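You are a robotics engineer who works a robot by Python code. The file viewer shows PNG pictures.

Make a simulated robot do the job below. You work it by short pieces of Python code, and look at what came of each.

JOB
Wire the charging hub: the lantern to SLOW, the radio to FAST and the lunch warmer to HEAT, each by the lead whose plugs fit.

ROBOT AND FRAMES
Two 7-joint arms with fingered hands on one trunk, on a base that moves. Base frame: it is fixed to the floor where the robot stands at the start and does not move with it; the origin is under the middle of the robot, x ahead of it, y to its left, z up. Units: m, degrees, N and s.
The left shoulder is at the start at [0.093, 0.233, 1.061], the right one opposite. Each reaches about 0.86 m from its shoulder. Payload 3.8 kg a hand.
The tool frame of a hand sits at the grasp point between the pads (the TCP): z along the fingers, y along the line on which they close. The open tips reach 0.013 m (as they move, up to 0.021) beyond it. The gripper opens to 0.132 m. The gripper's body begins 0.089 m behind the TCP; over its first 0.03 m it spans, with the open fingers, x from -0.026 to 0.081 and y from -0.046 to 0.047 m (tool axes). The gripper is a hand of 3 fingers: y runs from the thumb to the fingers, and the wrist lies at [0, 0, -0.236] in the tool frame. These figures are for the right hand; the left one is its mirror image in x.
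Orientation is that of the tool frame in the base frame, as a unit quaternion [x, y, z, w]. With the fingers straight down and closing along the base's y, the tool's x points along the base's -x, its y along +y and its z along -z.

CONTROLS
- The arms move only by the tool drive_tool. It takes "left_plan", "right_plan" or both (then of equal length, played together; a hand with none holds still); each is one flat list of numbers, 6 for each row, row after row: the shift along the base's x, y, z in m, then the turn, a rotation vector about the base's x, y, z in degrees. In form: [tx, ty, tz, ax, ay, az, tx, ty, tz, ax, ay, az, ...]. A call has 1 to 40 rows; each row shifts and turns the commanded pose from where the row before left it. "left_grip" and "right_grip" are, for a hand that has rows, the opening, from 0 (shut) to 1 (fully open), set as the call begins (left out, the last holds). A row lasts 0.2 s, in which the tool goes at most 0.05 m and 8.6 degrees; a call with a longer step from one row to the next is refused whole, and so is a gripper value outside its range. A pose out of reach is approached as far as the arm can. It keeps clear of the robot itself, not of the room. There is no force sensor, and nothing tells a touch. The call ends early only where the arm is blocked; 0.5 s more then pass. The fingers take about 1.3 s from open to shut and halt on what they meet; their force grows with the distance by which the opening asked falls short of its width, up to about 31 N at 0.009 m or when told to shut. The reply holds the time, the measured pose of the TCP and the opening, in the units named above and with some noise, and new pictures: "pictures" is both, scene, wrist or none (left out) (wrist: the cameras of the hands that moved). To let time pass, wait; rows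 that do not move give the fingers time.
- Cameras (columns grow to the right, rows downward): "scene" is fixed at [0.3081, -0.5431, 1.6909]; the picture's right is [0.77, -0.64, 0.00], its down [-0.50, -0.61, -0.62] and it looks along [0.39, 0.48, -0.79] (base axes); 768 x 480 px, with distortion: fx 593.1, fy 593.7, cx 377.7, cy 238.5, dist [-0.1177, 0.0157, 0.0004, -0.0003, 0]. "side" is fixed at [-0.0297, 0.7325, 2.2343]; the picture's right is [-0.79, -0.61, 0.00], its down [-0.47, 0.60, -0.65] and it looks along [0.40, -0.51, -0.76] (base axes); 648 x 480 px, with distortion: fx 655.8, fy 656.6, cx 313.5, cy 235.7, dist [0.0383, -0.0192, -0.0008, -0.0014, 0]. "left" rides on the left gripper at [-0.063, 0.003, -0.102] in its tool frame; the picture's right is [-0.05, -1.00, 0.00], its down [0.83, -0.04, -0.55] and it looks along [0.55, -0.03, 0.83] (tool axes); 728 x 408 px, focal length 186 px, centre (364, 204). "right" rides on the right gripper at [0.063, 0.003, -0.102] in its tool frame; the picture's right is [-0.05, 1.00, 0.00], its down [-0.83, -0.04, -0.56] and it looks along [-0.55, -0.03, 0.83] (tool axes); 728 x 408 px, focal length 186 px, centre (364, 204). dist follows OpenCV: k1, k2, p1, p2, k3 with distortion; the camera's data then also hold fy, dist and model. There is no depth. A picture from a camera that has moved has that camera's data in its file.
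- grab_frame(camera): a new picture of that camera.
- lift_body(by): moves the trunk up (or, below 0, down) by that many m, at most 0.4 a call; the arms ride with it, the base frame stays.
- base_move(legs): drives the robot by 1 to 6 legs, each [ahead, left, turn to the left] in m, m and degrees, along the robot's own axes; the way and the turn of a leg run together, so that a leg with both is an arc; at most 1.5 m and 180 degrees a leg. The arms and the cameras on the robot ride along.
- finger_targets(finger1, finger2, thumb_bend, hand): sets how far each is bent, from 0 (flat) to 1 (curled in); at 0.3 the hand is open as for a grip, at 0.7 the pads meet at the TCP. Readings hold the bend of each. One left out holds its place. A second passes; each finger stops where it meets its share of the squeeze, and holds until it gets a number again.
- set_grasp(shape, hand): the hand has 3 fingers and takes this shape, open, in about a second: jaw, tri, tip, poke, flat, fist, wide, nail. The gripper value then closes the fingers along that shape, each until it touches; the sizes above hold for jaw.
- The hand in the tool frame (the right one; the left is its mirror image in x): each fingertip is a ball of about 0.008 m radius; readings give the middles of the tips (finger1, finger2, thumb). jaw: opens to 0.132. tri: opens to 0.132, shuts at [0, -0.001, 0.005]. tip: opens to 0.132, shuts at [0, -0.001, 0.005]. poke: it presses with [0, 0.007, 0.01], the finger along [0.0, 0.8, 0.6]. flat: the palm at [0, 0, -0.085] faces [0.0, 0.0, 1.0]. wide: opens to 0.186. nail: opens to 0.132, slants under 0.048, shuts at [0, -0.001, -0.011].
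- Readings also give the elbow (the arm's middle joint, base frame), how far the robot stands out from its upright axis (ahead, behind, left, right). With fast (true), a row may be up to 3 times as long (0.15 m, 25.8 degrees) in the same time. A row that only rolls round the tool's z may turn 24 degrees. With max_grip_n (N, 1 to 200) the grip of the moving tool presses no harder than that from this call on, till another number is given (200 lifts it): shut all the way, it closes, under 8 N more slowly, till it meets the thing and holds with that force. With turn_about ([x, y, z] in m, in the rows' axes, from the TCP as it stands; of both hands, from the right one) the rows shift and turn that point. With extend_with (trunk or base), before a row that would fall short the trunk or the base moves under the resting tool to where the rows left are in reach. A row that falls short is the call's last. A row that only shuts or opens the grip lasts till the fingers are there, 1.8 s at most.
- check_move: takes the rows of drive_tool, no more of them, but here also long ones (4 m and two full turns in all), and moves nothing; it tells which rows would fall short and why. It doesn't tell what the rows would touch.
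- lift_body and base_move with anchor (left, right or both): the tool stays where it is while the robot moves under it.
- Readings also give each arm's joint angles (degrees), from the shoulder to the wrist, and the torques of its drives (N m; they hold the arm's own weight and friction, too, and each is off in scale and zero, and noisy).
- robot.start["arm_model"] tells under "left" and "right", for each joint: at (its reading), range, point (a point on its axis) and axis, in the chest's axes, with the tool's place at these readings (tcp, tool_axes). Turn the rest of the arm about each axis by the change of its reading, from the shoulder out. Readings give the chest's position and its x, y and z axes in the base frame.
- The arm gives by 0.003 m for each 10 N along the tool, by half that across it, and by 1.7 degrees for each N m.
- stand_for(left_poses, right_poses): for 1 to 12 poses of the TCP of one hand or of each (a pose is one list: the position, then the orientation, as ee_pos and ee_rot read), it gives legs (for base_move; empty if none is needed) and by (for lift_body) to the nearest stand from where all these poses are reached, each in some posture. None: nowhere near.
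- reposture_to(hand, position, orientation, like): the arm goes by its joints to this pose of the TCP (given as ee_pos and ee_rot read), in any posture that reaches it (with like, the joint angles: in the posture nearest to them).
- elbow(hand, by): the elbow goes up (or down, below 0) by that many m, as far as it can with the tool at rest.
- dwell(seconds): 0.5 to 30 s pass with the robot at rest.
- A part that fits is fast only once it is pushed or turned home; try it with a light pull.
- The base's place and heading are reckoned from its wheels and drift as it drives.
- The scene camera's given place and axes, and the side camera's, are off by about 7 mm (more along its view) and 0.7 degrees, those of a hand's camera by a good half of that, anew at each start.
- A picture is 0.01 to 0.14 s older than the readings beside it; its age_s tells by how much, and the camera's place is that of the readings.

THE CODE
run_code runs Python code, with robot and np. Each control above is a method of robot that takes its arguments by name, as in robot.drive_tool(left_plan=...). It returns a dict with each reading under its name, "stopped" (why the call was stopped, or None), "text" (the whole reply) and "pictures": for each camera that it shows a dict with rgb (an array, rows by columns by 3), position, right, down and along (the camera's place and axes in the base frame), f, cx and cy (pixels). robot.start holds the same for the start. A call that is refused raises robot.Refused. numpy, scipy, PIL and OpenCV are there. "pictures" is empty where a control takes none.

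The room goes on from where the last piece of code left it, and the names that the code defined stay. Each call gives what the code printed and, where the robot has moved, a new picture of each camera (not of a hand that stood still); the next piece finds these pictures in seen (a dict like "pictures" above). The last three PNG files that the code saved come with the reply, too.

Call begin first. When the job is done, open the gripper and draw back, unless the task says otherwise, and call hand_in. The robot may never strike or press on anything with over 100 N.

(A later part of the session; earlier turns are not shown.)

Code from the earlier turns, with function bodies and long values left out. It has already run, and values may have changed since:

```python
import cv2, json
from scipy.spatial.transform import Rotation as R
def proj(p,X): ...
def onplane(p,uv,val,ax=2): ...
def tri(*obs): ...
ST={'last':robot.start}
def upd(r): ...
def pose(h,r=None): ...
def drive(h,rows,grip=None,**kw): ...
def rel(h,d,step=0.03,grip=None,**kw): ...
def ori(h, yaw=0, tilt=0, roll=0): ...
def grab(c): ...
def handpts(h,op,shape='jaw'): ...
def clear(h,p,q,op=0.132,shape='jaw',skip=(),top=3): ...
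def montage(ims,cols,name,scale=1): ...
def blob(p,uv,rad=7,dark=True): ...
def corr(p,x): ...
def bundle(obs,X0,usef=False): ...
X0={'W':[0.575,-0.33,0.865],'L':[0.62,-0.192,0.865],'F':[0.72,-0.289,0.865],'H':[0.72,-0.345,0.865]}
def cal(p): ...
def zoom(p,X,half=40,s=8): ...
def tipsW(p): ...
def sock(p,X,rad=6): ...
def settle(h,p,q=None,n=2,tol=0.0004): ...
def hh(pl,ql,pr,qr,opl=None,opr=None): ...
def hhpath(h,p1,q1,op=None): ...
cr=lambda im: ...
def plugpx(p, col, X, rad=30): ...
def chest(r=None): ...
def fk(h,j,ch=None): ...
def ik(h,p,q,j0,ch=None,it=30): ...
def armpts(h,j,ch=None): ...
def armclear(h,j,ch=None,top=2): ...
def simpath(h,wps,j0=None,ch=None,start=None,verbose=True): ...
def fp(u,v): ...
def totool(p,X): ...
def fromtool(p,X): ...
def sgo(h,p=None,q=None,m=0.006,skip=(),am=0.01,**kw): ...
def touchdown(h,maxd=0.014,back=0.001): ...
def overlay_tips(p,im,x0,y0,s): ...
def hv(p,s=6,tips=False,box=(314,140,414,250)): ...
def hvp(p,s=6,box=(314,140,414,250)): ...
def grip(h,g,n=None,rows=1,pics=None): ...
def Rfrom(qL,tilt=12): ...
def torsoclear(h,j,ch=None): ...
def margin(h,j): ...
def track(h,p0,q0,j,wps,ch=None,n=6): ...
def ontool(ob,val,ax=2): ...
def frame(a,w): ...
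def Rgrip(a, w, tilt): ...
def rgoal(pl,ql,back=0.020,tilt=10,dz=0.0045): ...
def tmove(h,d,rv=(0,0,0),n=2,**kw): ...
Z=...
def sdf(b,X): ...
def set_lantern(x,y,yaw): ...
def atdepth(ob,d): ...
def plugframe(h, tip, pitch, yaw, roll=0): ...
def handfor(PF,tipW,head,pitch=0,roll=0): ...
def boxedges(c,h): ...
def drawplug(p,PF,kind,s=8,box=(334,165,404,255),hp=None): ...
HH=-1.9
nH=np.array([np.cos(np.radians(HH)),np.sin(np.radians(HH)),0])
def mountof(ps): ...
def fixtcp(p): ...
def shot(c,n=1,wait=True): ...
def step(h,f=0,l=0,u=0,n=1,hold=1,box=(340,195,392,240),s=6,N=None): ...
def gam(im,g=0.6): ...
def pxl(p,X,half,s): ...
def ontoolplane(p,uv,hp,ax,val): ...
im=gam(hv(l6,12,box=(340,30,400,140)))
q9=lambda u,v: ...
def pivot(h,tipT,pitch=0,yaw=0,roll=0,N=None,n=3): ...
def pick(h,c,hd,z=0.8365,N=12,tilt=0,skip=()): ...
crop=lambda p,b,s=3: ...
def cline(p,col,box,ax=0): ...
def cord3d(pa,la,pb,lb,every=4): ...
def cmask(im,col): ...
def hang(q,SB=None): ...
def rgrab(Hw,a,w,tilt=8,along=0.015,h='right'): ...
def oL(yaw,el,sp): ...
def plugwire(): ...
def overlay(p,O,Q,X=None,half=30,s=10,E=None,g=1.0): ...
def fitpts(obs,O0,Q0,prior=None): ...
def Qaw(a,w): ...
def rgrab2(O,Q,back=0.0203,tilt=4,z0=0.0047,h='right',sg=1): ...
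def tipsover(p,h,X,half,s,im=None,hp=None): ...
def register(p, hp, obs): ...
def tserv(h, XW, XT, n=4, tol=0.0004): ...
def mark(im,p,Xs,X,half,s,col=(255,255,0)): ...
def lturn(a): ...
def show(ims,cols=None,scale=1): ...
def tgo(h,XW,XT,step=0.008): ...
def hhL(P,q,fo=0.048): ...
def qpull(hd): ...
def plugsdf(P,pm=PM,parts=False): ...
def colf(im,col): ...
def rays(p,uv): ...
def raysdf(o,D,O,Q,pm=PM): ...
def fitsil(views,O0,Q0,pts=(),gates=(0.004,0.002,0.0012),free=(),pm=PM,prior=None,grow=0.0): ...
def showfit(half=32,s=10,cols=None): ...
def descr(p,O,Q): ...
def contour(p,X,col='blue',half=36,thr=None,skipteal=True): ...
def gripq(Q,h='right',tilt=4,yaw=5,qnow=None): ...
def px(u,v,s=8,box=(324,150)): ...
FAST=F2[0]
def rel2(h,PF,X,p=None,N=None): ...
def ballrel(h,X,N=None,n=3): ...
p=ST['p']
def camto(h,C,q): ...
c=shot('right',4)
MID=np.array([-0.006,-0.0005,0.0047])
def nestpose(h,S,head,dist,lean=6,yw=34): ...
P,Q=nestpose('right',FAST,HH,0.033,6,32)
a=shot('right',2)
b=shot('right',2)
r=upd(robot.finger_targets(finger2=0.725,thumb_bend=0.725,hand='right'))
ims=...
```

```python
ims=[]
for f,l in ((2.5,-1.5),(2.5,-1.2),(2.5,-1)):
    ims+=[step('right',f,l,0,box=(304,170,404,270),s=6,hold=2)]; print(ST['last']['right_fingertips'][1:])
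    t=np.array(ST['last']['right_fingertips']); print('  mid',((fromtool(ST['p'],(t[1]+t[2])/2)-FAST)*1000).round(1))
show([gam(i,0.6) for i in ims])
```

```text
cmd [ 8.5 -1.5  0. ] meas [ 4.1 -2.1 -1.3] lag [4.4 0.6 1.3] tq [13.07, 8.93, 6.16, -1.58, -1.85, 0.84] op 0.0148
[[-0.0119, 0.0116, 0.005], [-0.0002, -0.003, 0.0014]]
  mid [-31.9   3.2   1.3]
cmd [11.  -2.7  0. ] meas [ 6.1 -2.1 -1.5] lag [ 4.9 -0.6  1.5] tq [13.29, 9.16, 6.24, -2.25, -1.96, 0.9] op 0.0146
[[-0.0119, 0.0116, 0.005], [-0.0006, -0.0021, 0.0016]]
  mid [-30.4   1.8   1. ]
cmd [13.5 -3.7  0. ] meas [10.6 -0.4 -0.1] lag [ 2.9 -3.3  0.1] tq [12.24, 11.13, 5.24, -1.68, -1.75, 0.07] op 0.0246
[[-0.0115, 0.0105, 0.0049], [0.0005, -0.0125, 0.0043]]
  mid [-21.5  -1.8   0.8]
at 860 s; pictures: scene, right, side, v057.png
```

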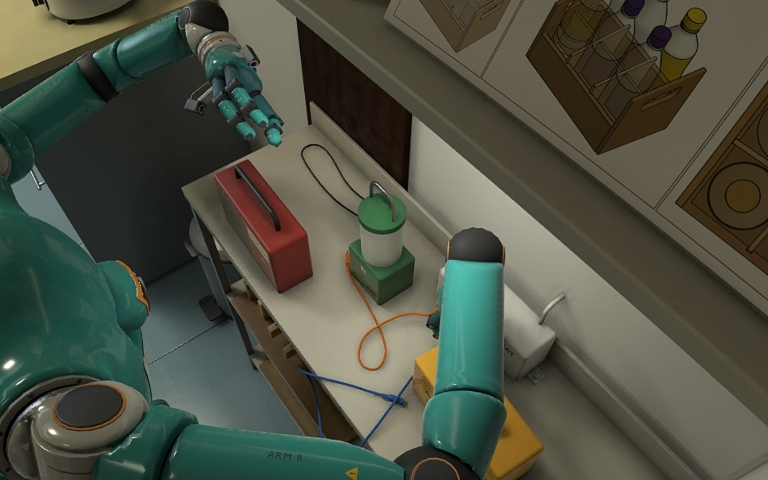

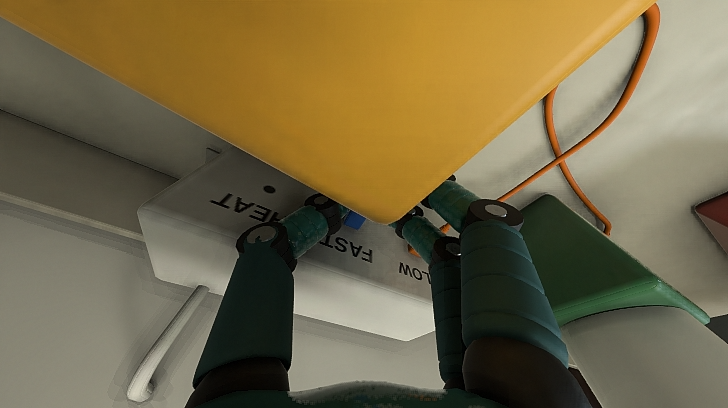

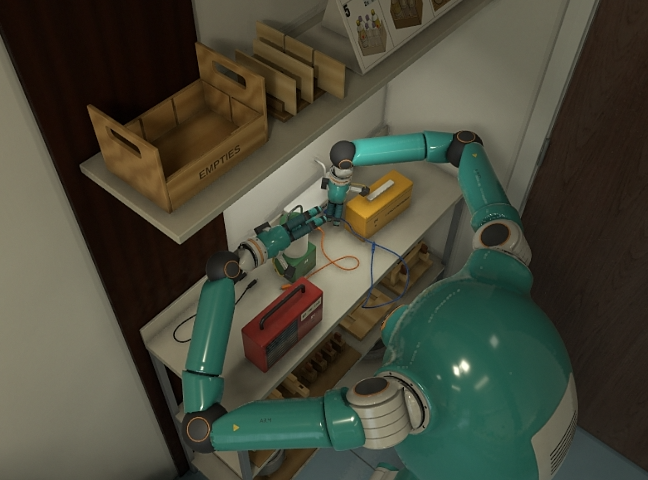

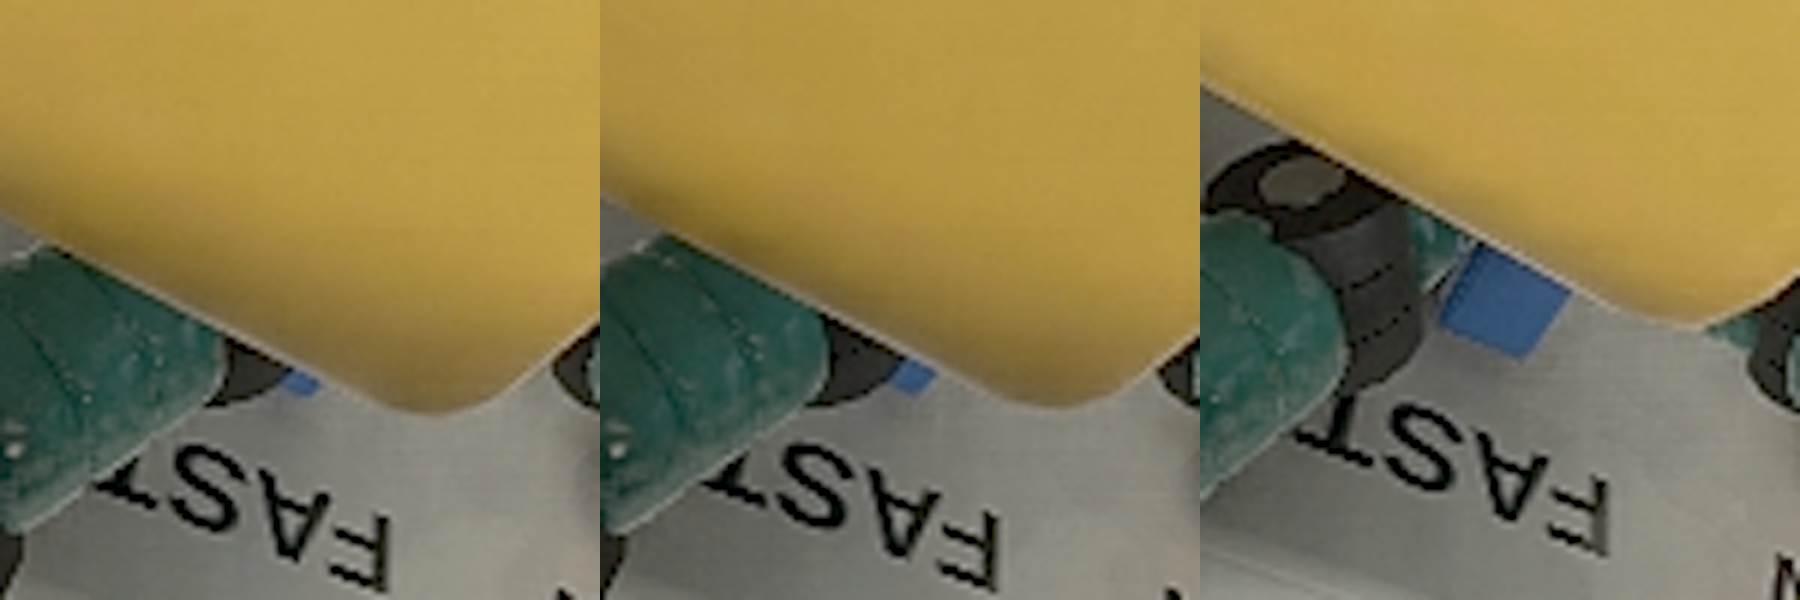

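```python
ims=[]
for f,l in ((-3,2),(-2,1),(-1.5,0)):
    ims+=[step('right',f,l,0,box=(304,170,404,270),s=6,hold=2)]; print(ST['last']['right_fingertips'][1:])
    t=np.array(ST['last']['right_fingertips']); print('  mid',((fromtool(ST['p'],(t[1]+t[2])/2)-FAST)*1000).round(1))
show([gam(i,0.6) for i in ims])
```

```text
cmd [10.5 -1.7  0. ] meas [10.  -1.   0.4] lag [ 0.5 -0.7 -0.4] tq [10.84, 9.17, 4.44, 0.03, -0.13, -0.54] op 0.0223
[[-0.0122, 0.0124, 0.0067], [-0.0005, -0.0117, 0.0055]]
  mid [-22.   -0.4  -1.5]
cmd [ 8.5 -0.7  0. ] meas [ 9.8 -1.4 -1.5] lag [-1.3  0.7  1.5] tq [9.5, 9.38, 4.13, 1.38, 0.41, -0.6] op 0.0223
[[-0.0122, 0.0124, 0.0067], [-0.0005, -0.0117, 0.0055]]
  mid [-21.9   0.4  -1.6]
cmd [ 7.  -0.7  0. ] meas [ 9.7 -0.7 -0.2] lag [-2.7 -0.   0.2] tq [9.75, 9.28, 4.13, 1.08, 0.53, -0.73] op 0.0223
[[-0.0118, 0.0108, 0.0061], [-0.0005, -0.0117, 0.0055]]
  mid [-23.8  -0.3   1.4]
at 862 s; pictures: scene, side, v058.png
```

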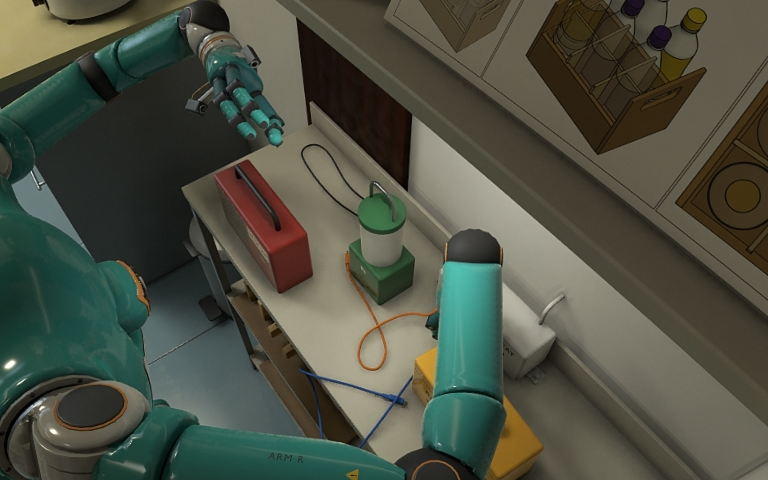

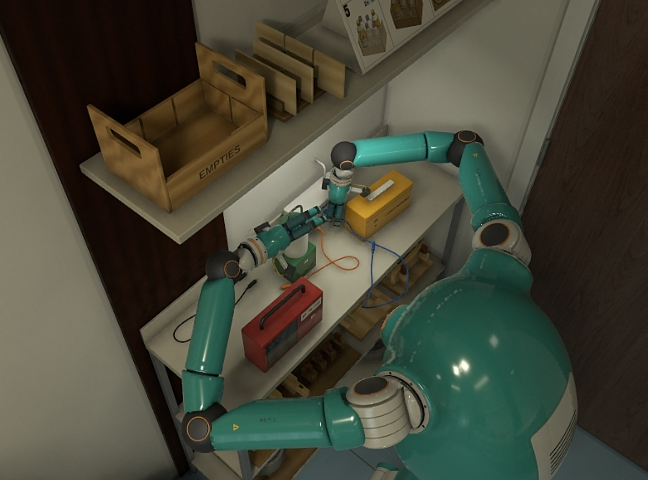

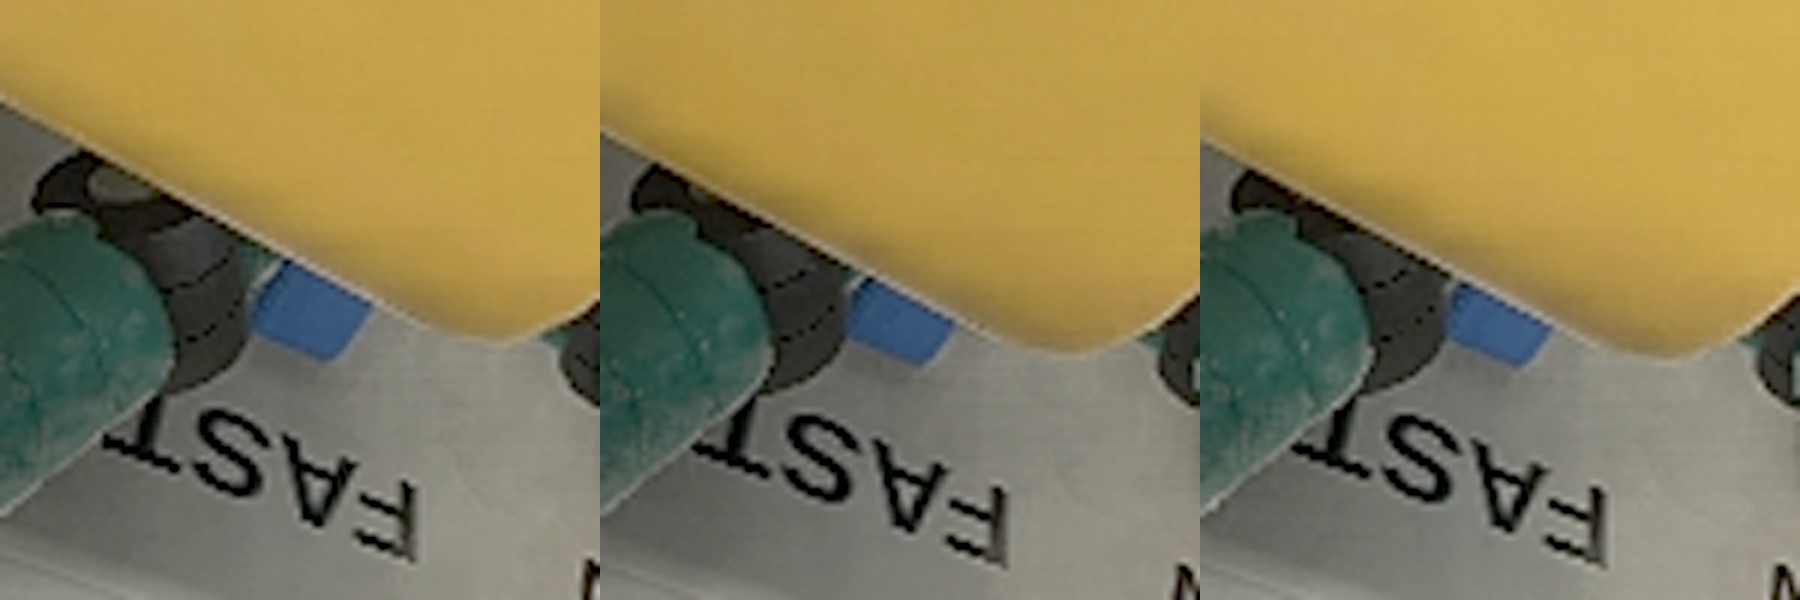

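```python
step('right',2,0,0)
r=upd(robot.finger_targets(finger2=0.63,thumb_bend=0.63,hand='right'))
tgo('right',FAST-0.031*nH,MID); tserv('right',FAST-0.031*nH,MID,n=3,tol=0.0007)
drive('right',[[0]*6],max_grip_n=28)
r=upd(robot.finger_targets(finger2=0.69,thumb_bend=0.69,hand='right')); print(r['right_fingertips'],r['right_bend'])
r=upd(robot.finger_targets(finger2=0.745,thumb_bend=0.73,hand='right')); print(r['right_fingertips'],r['right_bend'])
CMD={'d':np.zeros(3),'p0':pose('right')[0]}
def midrel(h,X):
    t=np.array(ST['last'][h+'_fingertips']); return ((fromtool(ST['p'],(t[1]+t[2])/2)-X)*1000).round(1)
ims=[]
for f,l in ((2.5,0),(2.5,-0.5),(2,-0.5)):
    ims+=[step('right',f,l,0,box=(304,170,404,270),s=6,hold=2)]; print(ST['last']['right_fingertips'][1:],midrel('right',FAST))
show([gam(i,0.6) for i in ims])
```

```text
cmd [ 9.  -0.7  0. ] meas [ 8.2 -1.8 -1.1] lag [0.8 1.1 1.1] tq [10.76, 8.71, 4.58, 0.86, 0.14, -0.46] op 0.0223
at [-0.0062 -0.0022  0.0029]
[[0.012, 0.0255, 0.0048], [-0.0121, 0.0094, 0.0063], [-0.0006, -0.011, 0.0036]] [0.6, 0.69, 0.68]
[[0.012, 0.0255, 0.0048], [-0.0122, 0.0081, 0.0028], [0.0003, -0.005, 0.003]] [0.6, 0.71, 0.71]
cmd [2.5 0.  0. ] meas [ 1.4 -0.2  0.2] lag [ 1.1  0.2 -0.2] tq [11.74, 8.69, 5.52, 0.61, -0.45, 0.22] op 0.0155
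[[-0.0114, 0.0087, 0.0026], [0.0003, -0.0023, 0.0021]] [-32.2   3.6   2.6]
cmd [ 5.  -0.5  0. ] meas [ 1.2 -0.1  1.1] lag [ 3.8 -0.4 -1.1] tq [13.21, 10.31, 6.37, -1.74, -2.14, 0.84] op 0.0211
[[-0.0117, 0.0039, 0.0016], [0.0003, -0.0096, 0.001]] [-30.6  -0.3   3.9]
cmd [ 7. -1.  0.] meas [ 3.2 -0.8  1.2] lag [ 3.8 -0.2 -1.2] tq [14.12, 10.15, 6.33, -1.89, -2.11, 0.98] op 0.0196
[[-0.0121, 0.0069, 0.0019], [-0.0005, -0.0071, 0.0004]] [-29.2   2.3   3.9]
at 873 s; pictures: scene, right, side, v059.png
```

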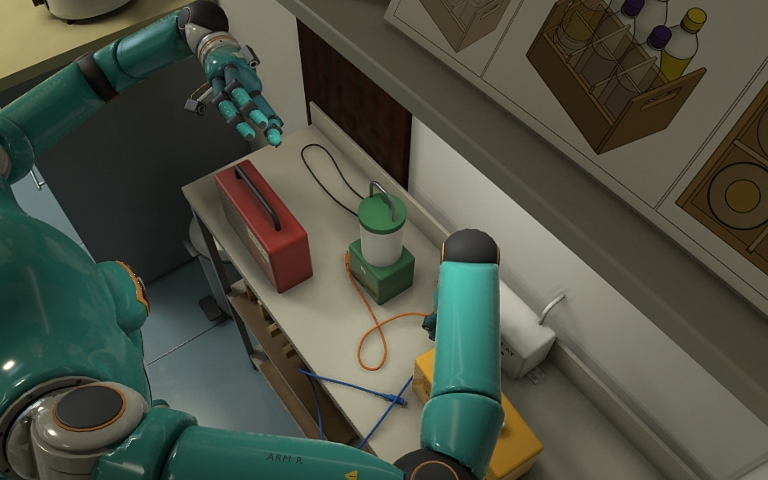

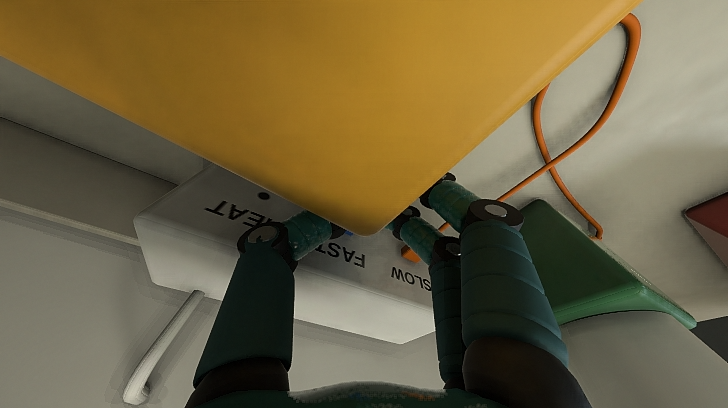

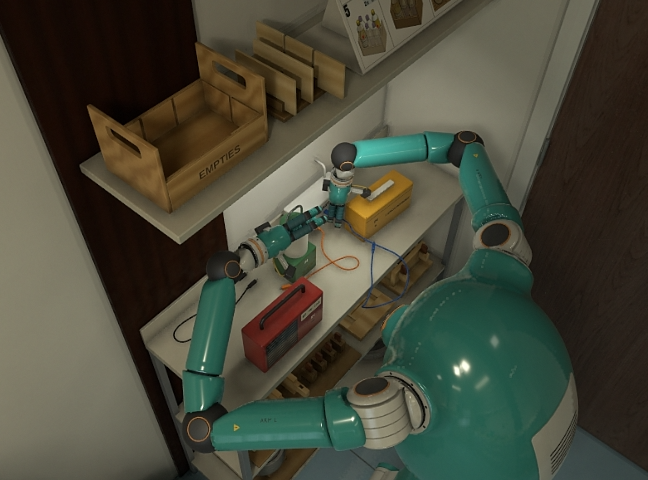

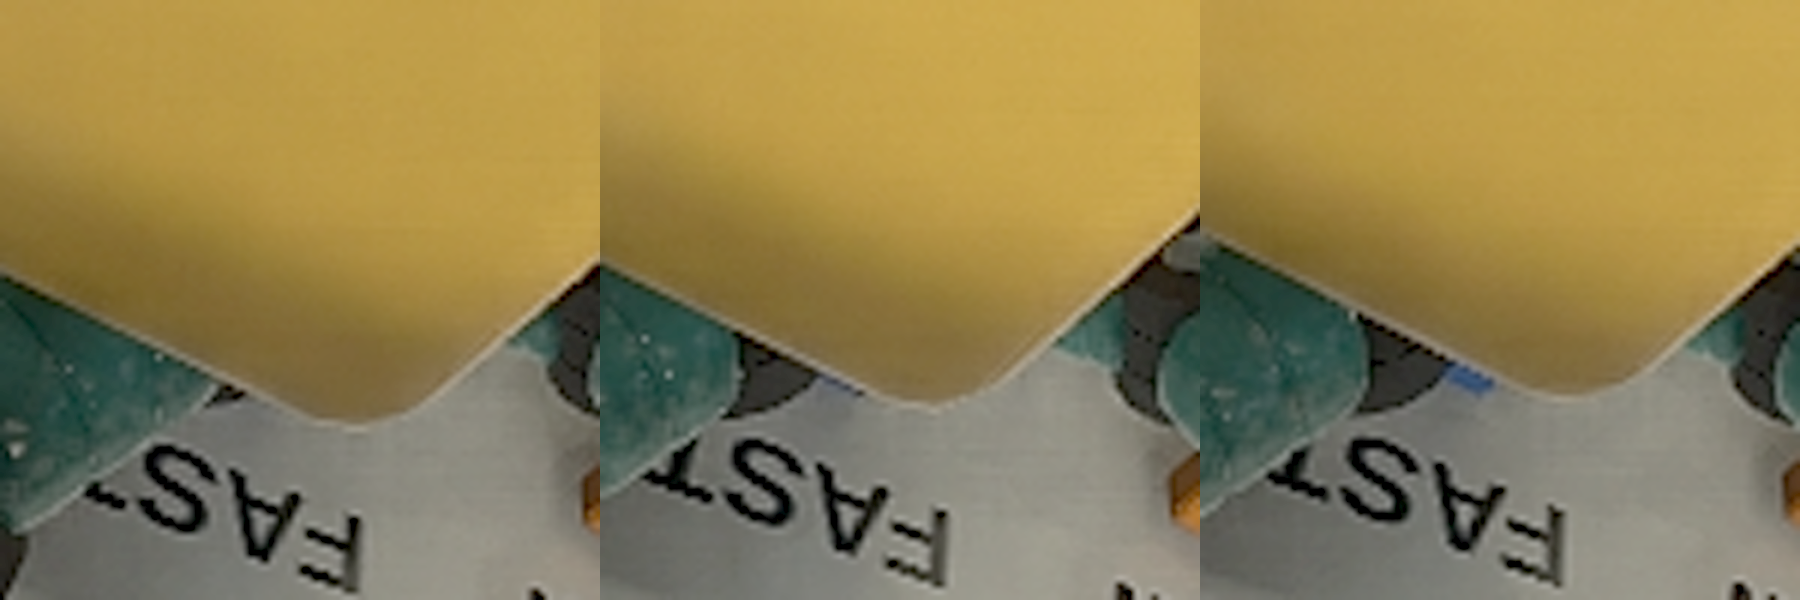

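```python
step('right',-4,0,0,n=2)
r=upd(robot.finger_targets(finger2=0.63,thumb_bend=0.63,hand='right'))
grip('right',0.17,12)
rel('right',[0,0,0.07],step=0.012); a=shot('right',2)
q=ori('right',70,8); P=camto('right',(0.7165,-0.289,1.025),q)
sgo('right',P,q,step=0.015,astep=10)
c2=shot('right',4)
show([gam(zoom(a,FAST-0.012*nH,30,10)[0],0.7),gam(zoom(c,FAST-0.012*nH,30,10)[0],0.7),gam(zoom(c2,FAST-0.012*nH,30,10)[0],0.7)])
```

```text
cmd [ 3. -1.  0.] meas [ 1.5 -0.6  1. ] lag [ 1.5 -0.4 -1. ] tq [12.12, 9.51, 5.35, -0.58, -1.0, 0.31] op 0.0196
grip 0.023 [[0.0118, 0.0192, 0.0056], [-0.0118, 0.0195, 0.0039], [-0.0003, -0.0203, 0.0038]] [0.63, 0.63, 0.63]
at 881 s; pictures: scene, right, side, v060.png
```

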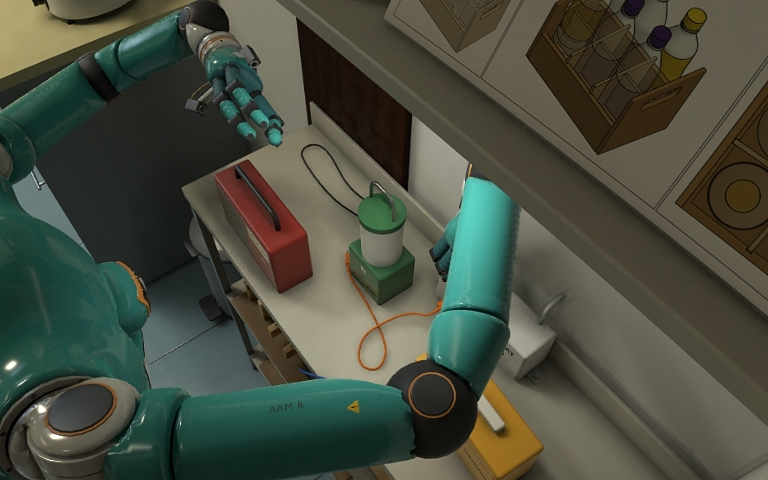

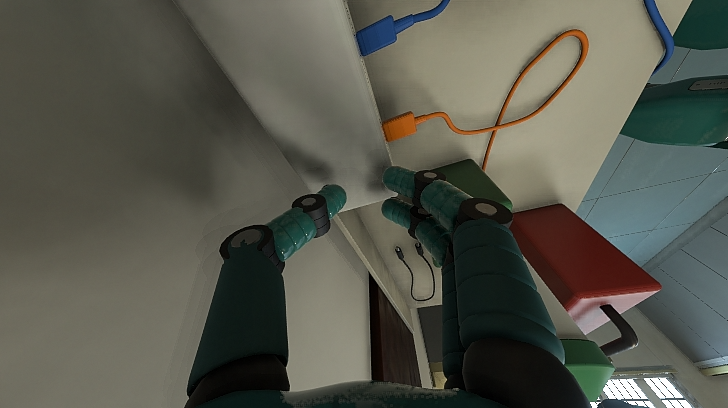

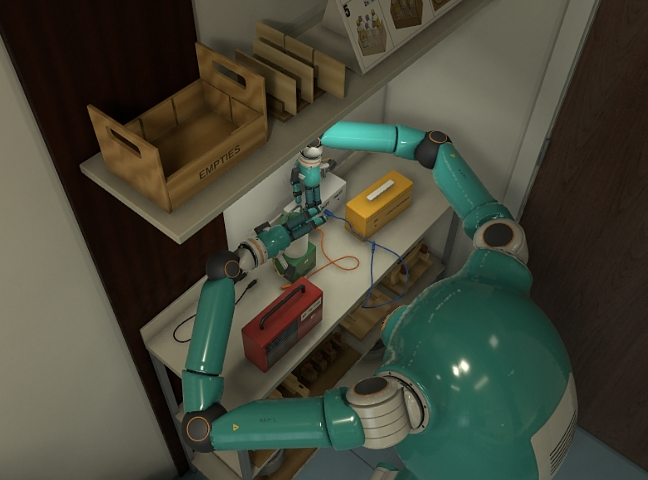

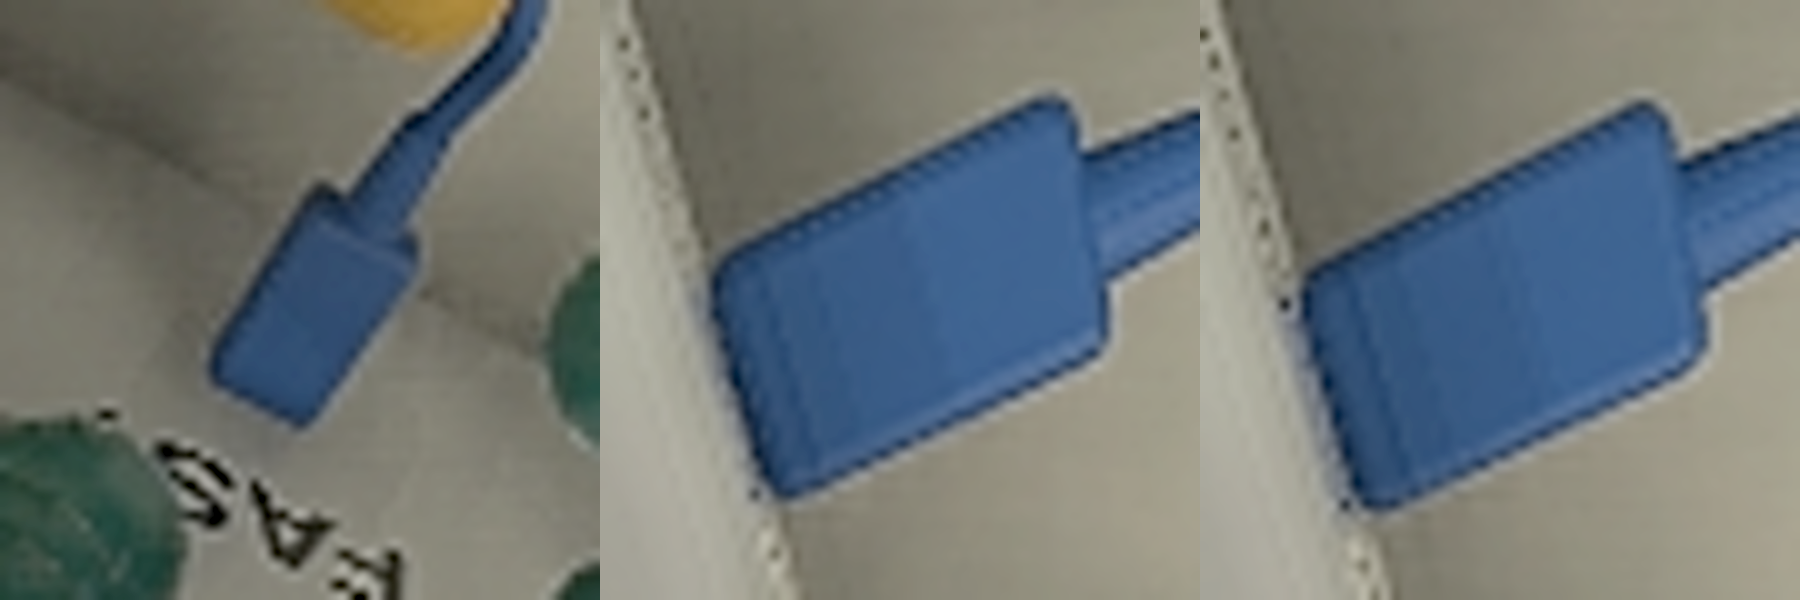

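```python
sgo('right',(0.70,-0.24,1.0),ori('right',40,4),step=0.02,astep=10)
sgo('right',(0.55,-0.22,0.98),ori('right',0,0),step=0.02,astep=10); a=shot('right',2)
sgo('right',(0.55,-0.27,0.99),ori('right',0,0),step=0.02,astep=10); b=shot('right',2)
show([hv(a,3,box=(184,0,484,220)),hv(b,3,box=(214,0,514,220))])
```

```text
goto err right [-0.0021 -0.0023  0.0018] 0.5102860124157478
goto err right [0.0022 0.0021 0.0001] 0.41316395143327866
at 886 s; pictures: scene, right, side, v061.png
```

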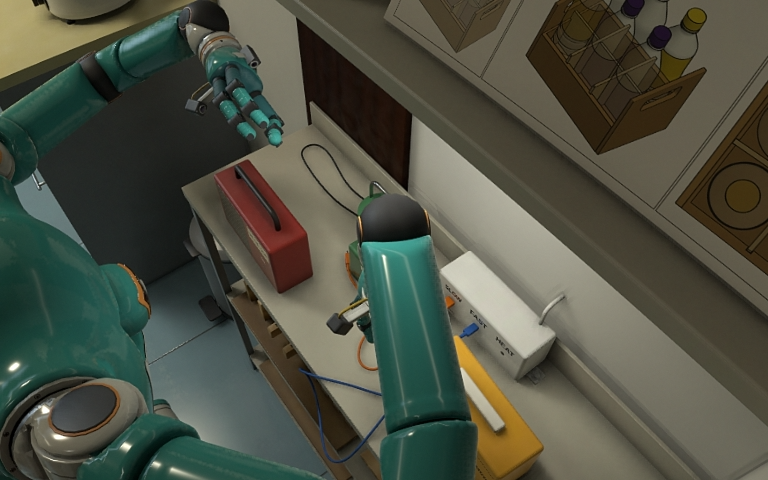

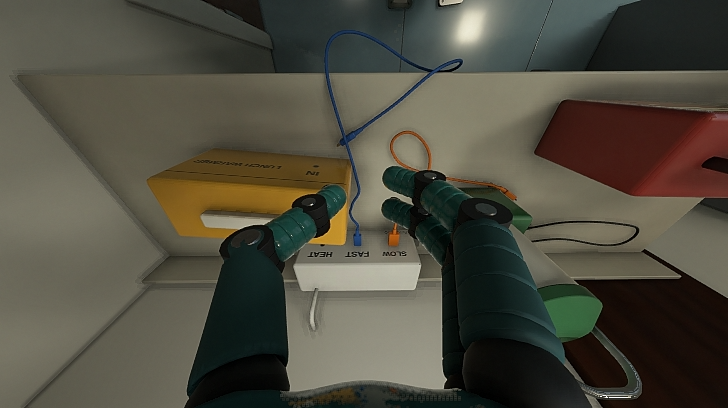

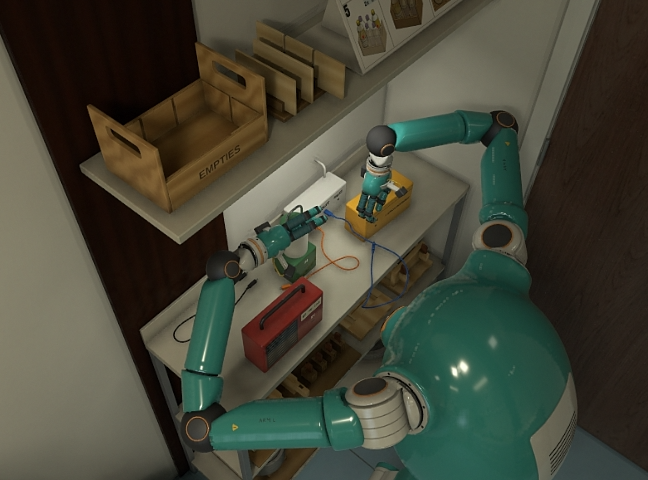

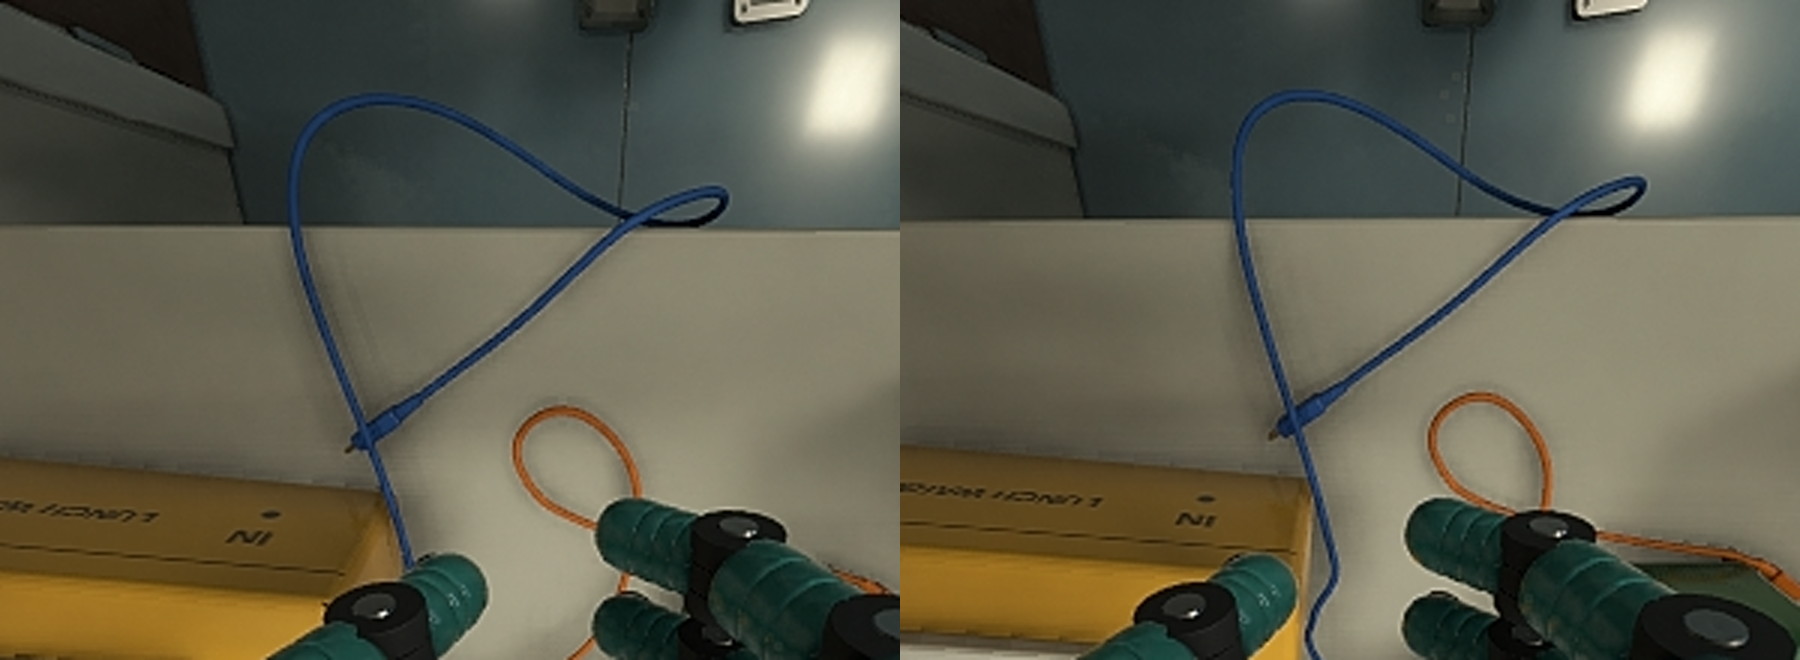

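```python
sgo('right',(0.575,-0.26,0.965),ori('right',-40,0),step=0.02,astep=10); c=shot('right',2)
X0=np.array([0.54,-0.295,0.825])
Z=[zoom(x,X0,30,10) for x in (a,b,c)]
show([gam(z[0],0.7) for z in Z])
```

```text
Traceback (most recent call last):
  File "code211", line 1, in <module>
    sgo('right',(0.575,-0.26,0.965),ori('right',-40,0),step=0.02,astep=10); c=shot('right',2)
    ~~~^^^^^^^^^^^^^^^^^^^^^^^^^^^^^^^^^^^^^^^^^^^^^^^^^^^^^^^^^^^^^^^^^^^
  File "code38", line 12, in sgo
    r=goto(h,p,q,**kw)
  File "code4", line 29, in goto
    r=drive(h,rows_to(p0,q0,p,q,step,astep),grip,**kw)
  File "code4", line 23, in drive
    r=upd(robot.drive_tool(**a,**kw))
          ~~~~~~~~~~~~~~~~^^^^^^^^^^
Refused: row 1 steps farther than a row can; nothing moved
at 886 s; pictures: scene, side
```

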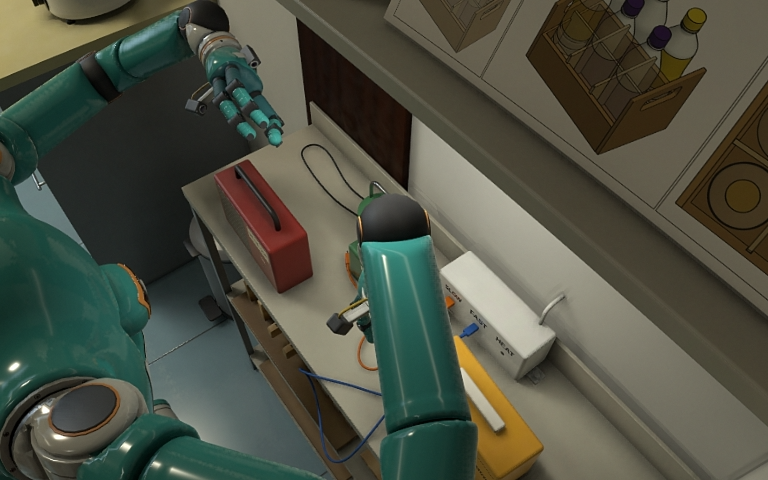

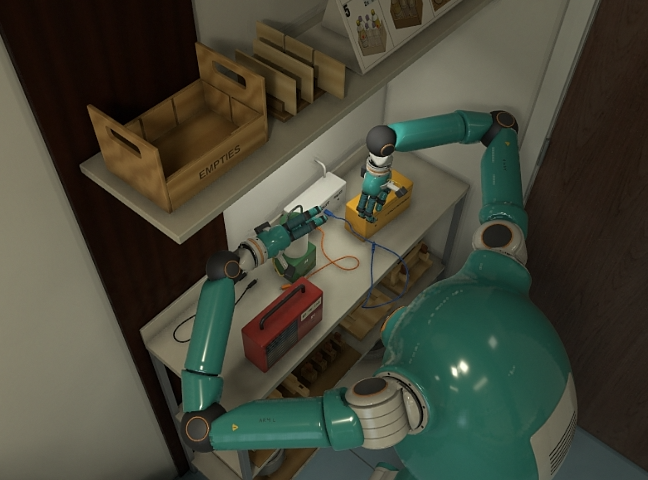

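```python
sgo('right',(0.53,-0.27,0.95),ori('right',-45,0),step=0.02,astep=7); 
sgo('right',(0.525,-0.285,0.90),ori('right',-48,0),step=0.02,astep=7); c=shot('right',2)
X0=np.array([0.54,-0.295,0.825])
Z=[zoom(x,X0,30,10) for x in (a,b,c)]
show([gam(z[0],0.7) for z in Z])
```

```text
goto err right [-0.0029 -0.0012 -0.0006] 0.3524841409920775
at 889 s; pictures: scene, right, side, v062.png
```

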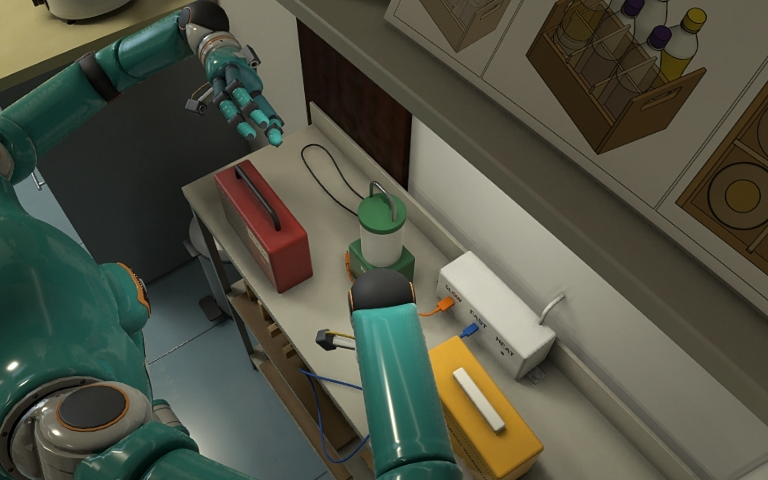

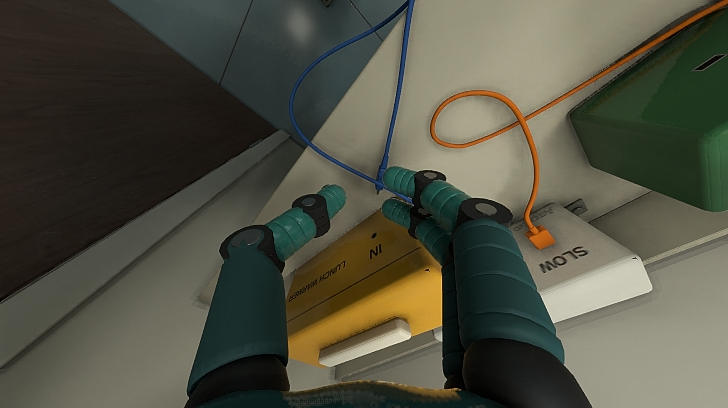

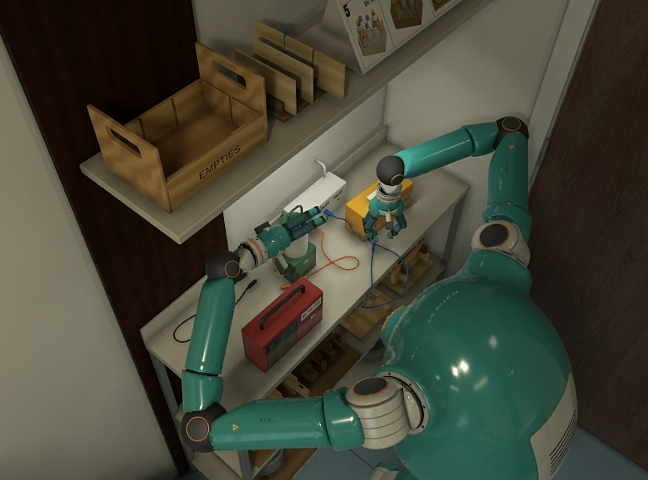

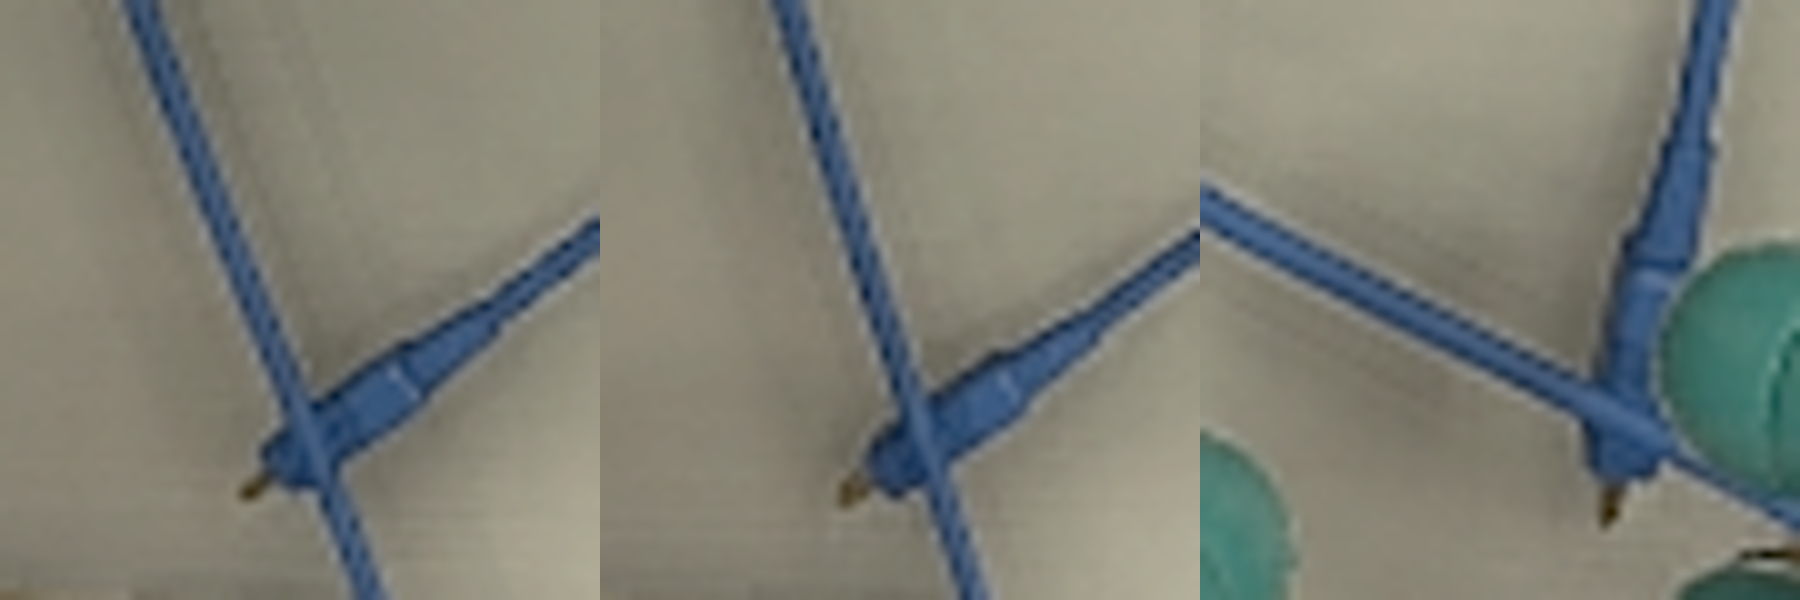

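```python
tipB=tri(Z[0][1](243,495),Z[1][1](845-600,503),Z[2][1](1608-1200,525)); print(tipB)
relB=tri(Z[0][1](492,315),Z[1][1](1090-600,325),Z[2][1](1693-1200,152)); print(relB)
d=tipB[0]-relB[0]; hd=np.degrees(np.arctan2(d[1],d[0])); print(hd,np.linalg.norm(d))
t1=onplane(*Z[2][1](408,522),0.825); t2=onplane(*Z[2][1](493,152),0.825); print(t1,t2,np.linalg.norm(t1-t2))
u=(t1-t2)/np.linalg.norm(t1-t2); hd=np.degrees(np.arctan2(u[1],u[0]))
cB=t2+u*0.0065; print(cB,hd,clear('right',[cB[0],cB[1],0.8365],ori('right',hd),0.023))
```

```text
(array([ 0.5628, -0.3059,  0.8297]), [[0.8, 0.4], [-0.2, -0.6], [-0.3, 0.6]])
(array([ 0.5421, -0.2705,  0.8265]), [[0.2, 0.8], [0.1, -0.5], [-0.5, -0.0]])
-59.67692885432666 0.04115436871371457
[ 0.5644 -0.3069  0.825 ] [ 0.5429 -0.2705  0.825 ] 0.042232620441881856
[ 0.5462 -0.2761  0.825 ] -59.41796056499474 [(0.005, 'table'), (0.0061, 'warmer'), (0.0553, 'whandle')]
at 889 s; pictures: none, as the robot has not moved
```

```python
grip('right',0.13,12)
q=ori('right',hd,0); print(clear('right',[cB[0],cB[1],0.8365],q,0.017))
sgo('right',(cB[0],cB[1],0.875),q,step=0.015); 
sgo('right',(cB[0],cB[1],0.85),q,step=0.01); p=shot('right',2)
z=zoom(p,cB,35,10); im=gam(tipsover(p,'right',cB,35,10,hp=p),0.7)
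for X in (t1,t2,cB):
    uv=(proj(cal(p),X)[0]-(proj(cal(p),cB)[0].astype(int)-35)+.5)*10-.5; cv2.drawMarker(im,tuple(map(int,uv)),(255,255,0),cv2.MARKER_CROSS,14,1)
show([im])
```

```text
grip 0.0159 [[0.0122, 0.0175, 0.006], [-0.0121, 0.0159, 0.0065], [0.0002, -0.0186, 0.004]] [0.65, 0.65, 0.65]
[(0.005, 'table'), (0.0059, 'warmer'), (0.0553, 'whandle')]
Traceback (most recent call last):
  File "code214", line 4, in <module>
    sgo('right',(cB[0],cB[1],0.85),q,step=0.01); p=shot('right',2)
    ~~~^^^^^^^^^^^^^^^^^^^^^^^^^^^^^^^^^^^^^^^^
  File "code38", line 7, in sgo
    if c[0]<m: raise Exception('too close %s'%(c,))
               ^^^^^^^^^^^^^^^^^^^^^^^^^^^^^^^^^^^^
Exception: too close (0.0046, 'warmer')
at 892 s; pictures: scene, right, side
```

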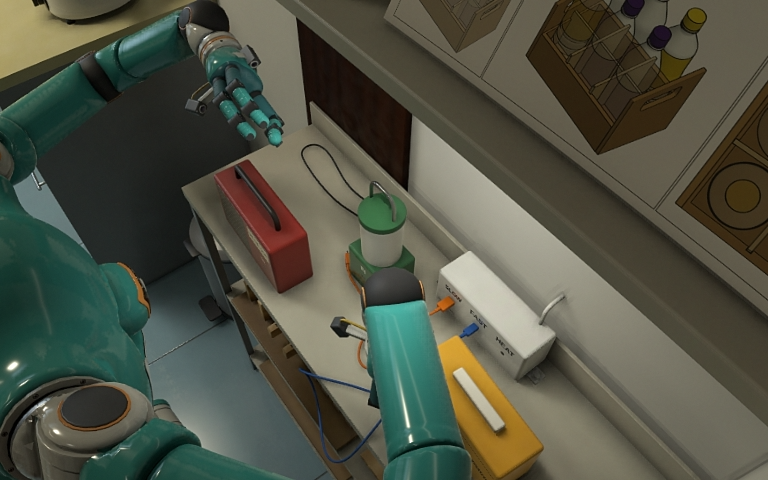

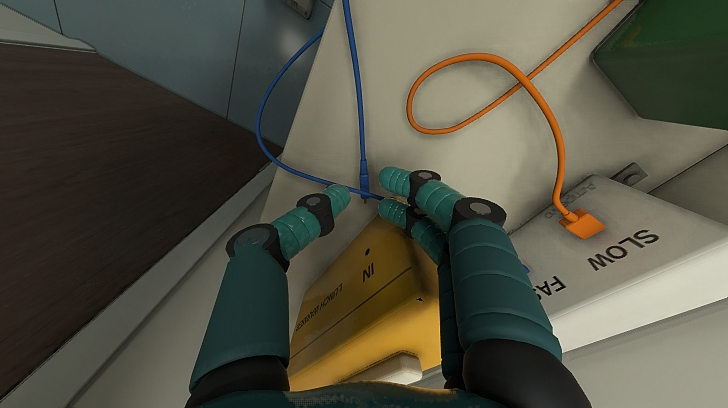

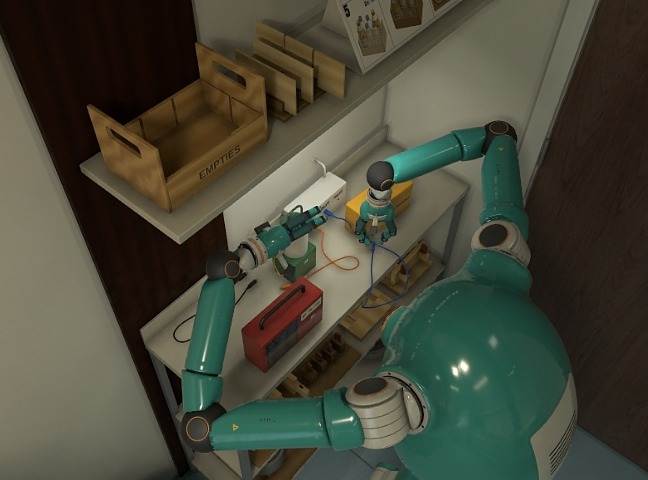

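```python
q=ori('right',hd,4); print(clear('right',[cB[0],cB[1],0.837],q,0.017))
sgo('right',(cB[0],cB[1],0.85),q,step=0.01); 
print(settle('right',np.array([cB[0],cB[1],0.8372]),q))
p=shot('right',2)
im=gam(tipsover(p,'right',cB,35,10,hp=p),0.7)
for X in (t1,t2,cB):
    uv=(proj(cal(p),X)[0]-(proj(cal(p),cB)[0].astype(int)-35)+.5)*10-.5; cv2.drawMarker(im,tuple(map(int,uv)),(255,255,0),cv2.MARKER_CROSS,14,1)
show([im])
```

```text
[(0.0047, 'table'), (0.0077, 'warmer'), (0.0633, 'whandle')]
Traceback (most recent call last):
  File "code215", line 2, in <module>
    sgo('right',(cB[0],cB[1],0.85),q,step=0.01);
    ~~~^^^^^^^^^^^^^^^^^^^^^^^^^^^^^^^^^^^^^^^^
  File "code38", line 7, in sgo
    if c[0]<m: raise Exception('too close %s'%(c,))
               ^^^^^^^^^^^^^^^^^^^^^^^^^^^^^^^^^^^^
Exception: too close (0.0046, 'warmer')
at 892 s; pictures: none, as the robot has not moved
```

```python
sgo('right',(cB[0],cB[1],0.85),q,step=0.01,m=0.003); 
print(settle('right',np.array([cB[0],cB[1],0.8372]),q))
p=shot('right',2)
im=gam(tipsover(p,'right',cB,35,10,hp=p),0.7)
for X in (t1,t2,cB):
    uv=(proj(cal(p),X)[0]-(proj(cal(p),cB)[0].astype(int)-35)+.5)*10-.5; cv2.drawMarker(im,tuple(map(int,uv)),(255,255,0),cv2.MARKER_CROSS,14,1)
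show([im])
```

```text
[-0.     -0.0002  0.0005]
at 896 s; pictures: scene, right, side, v063.png
```

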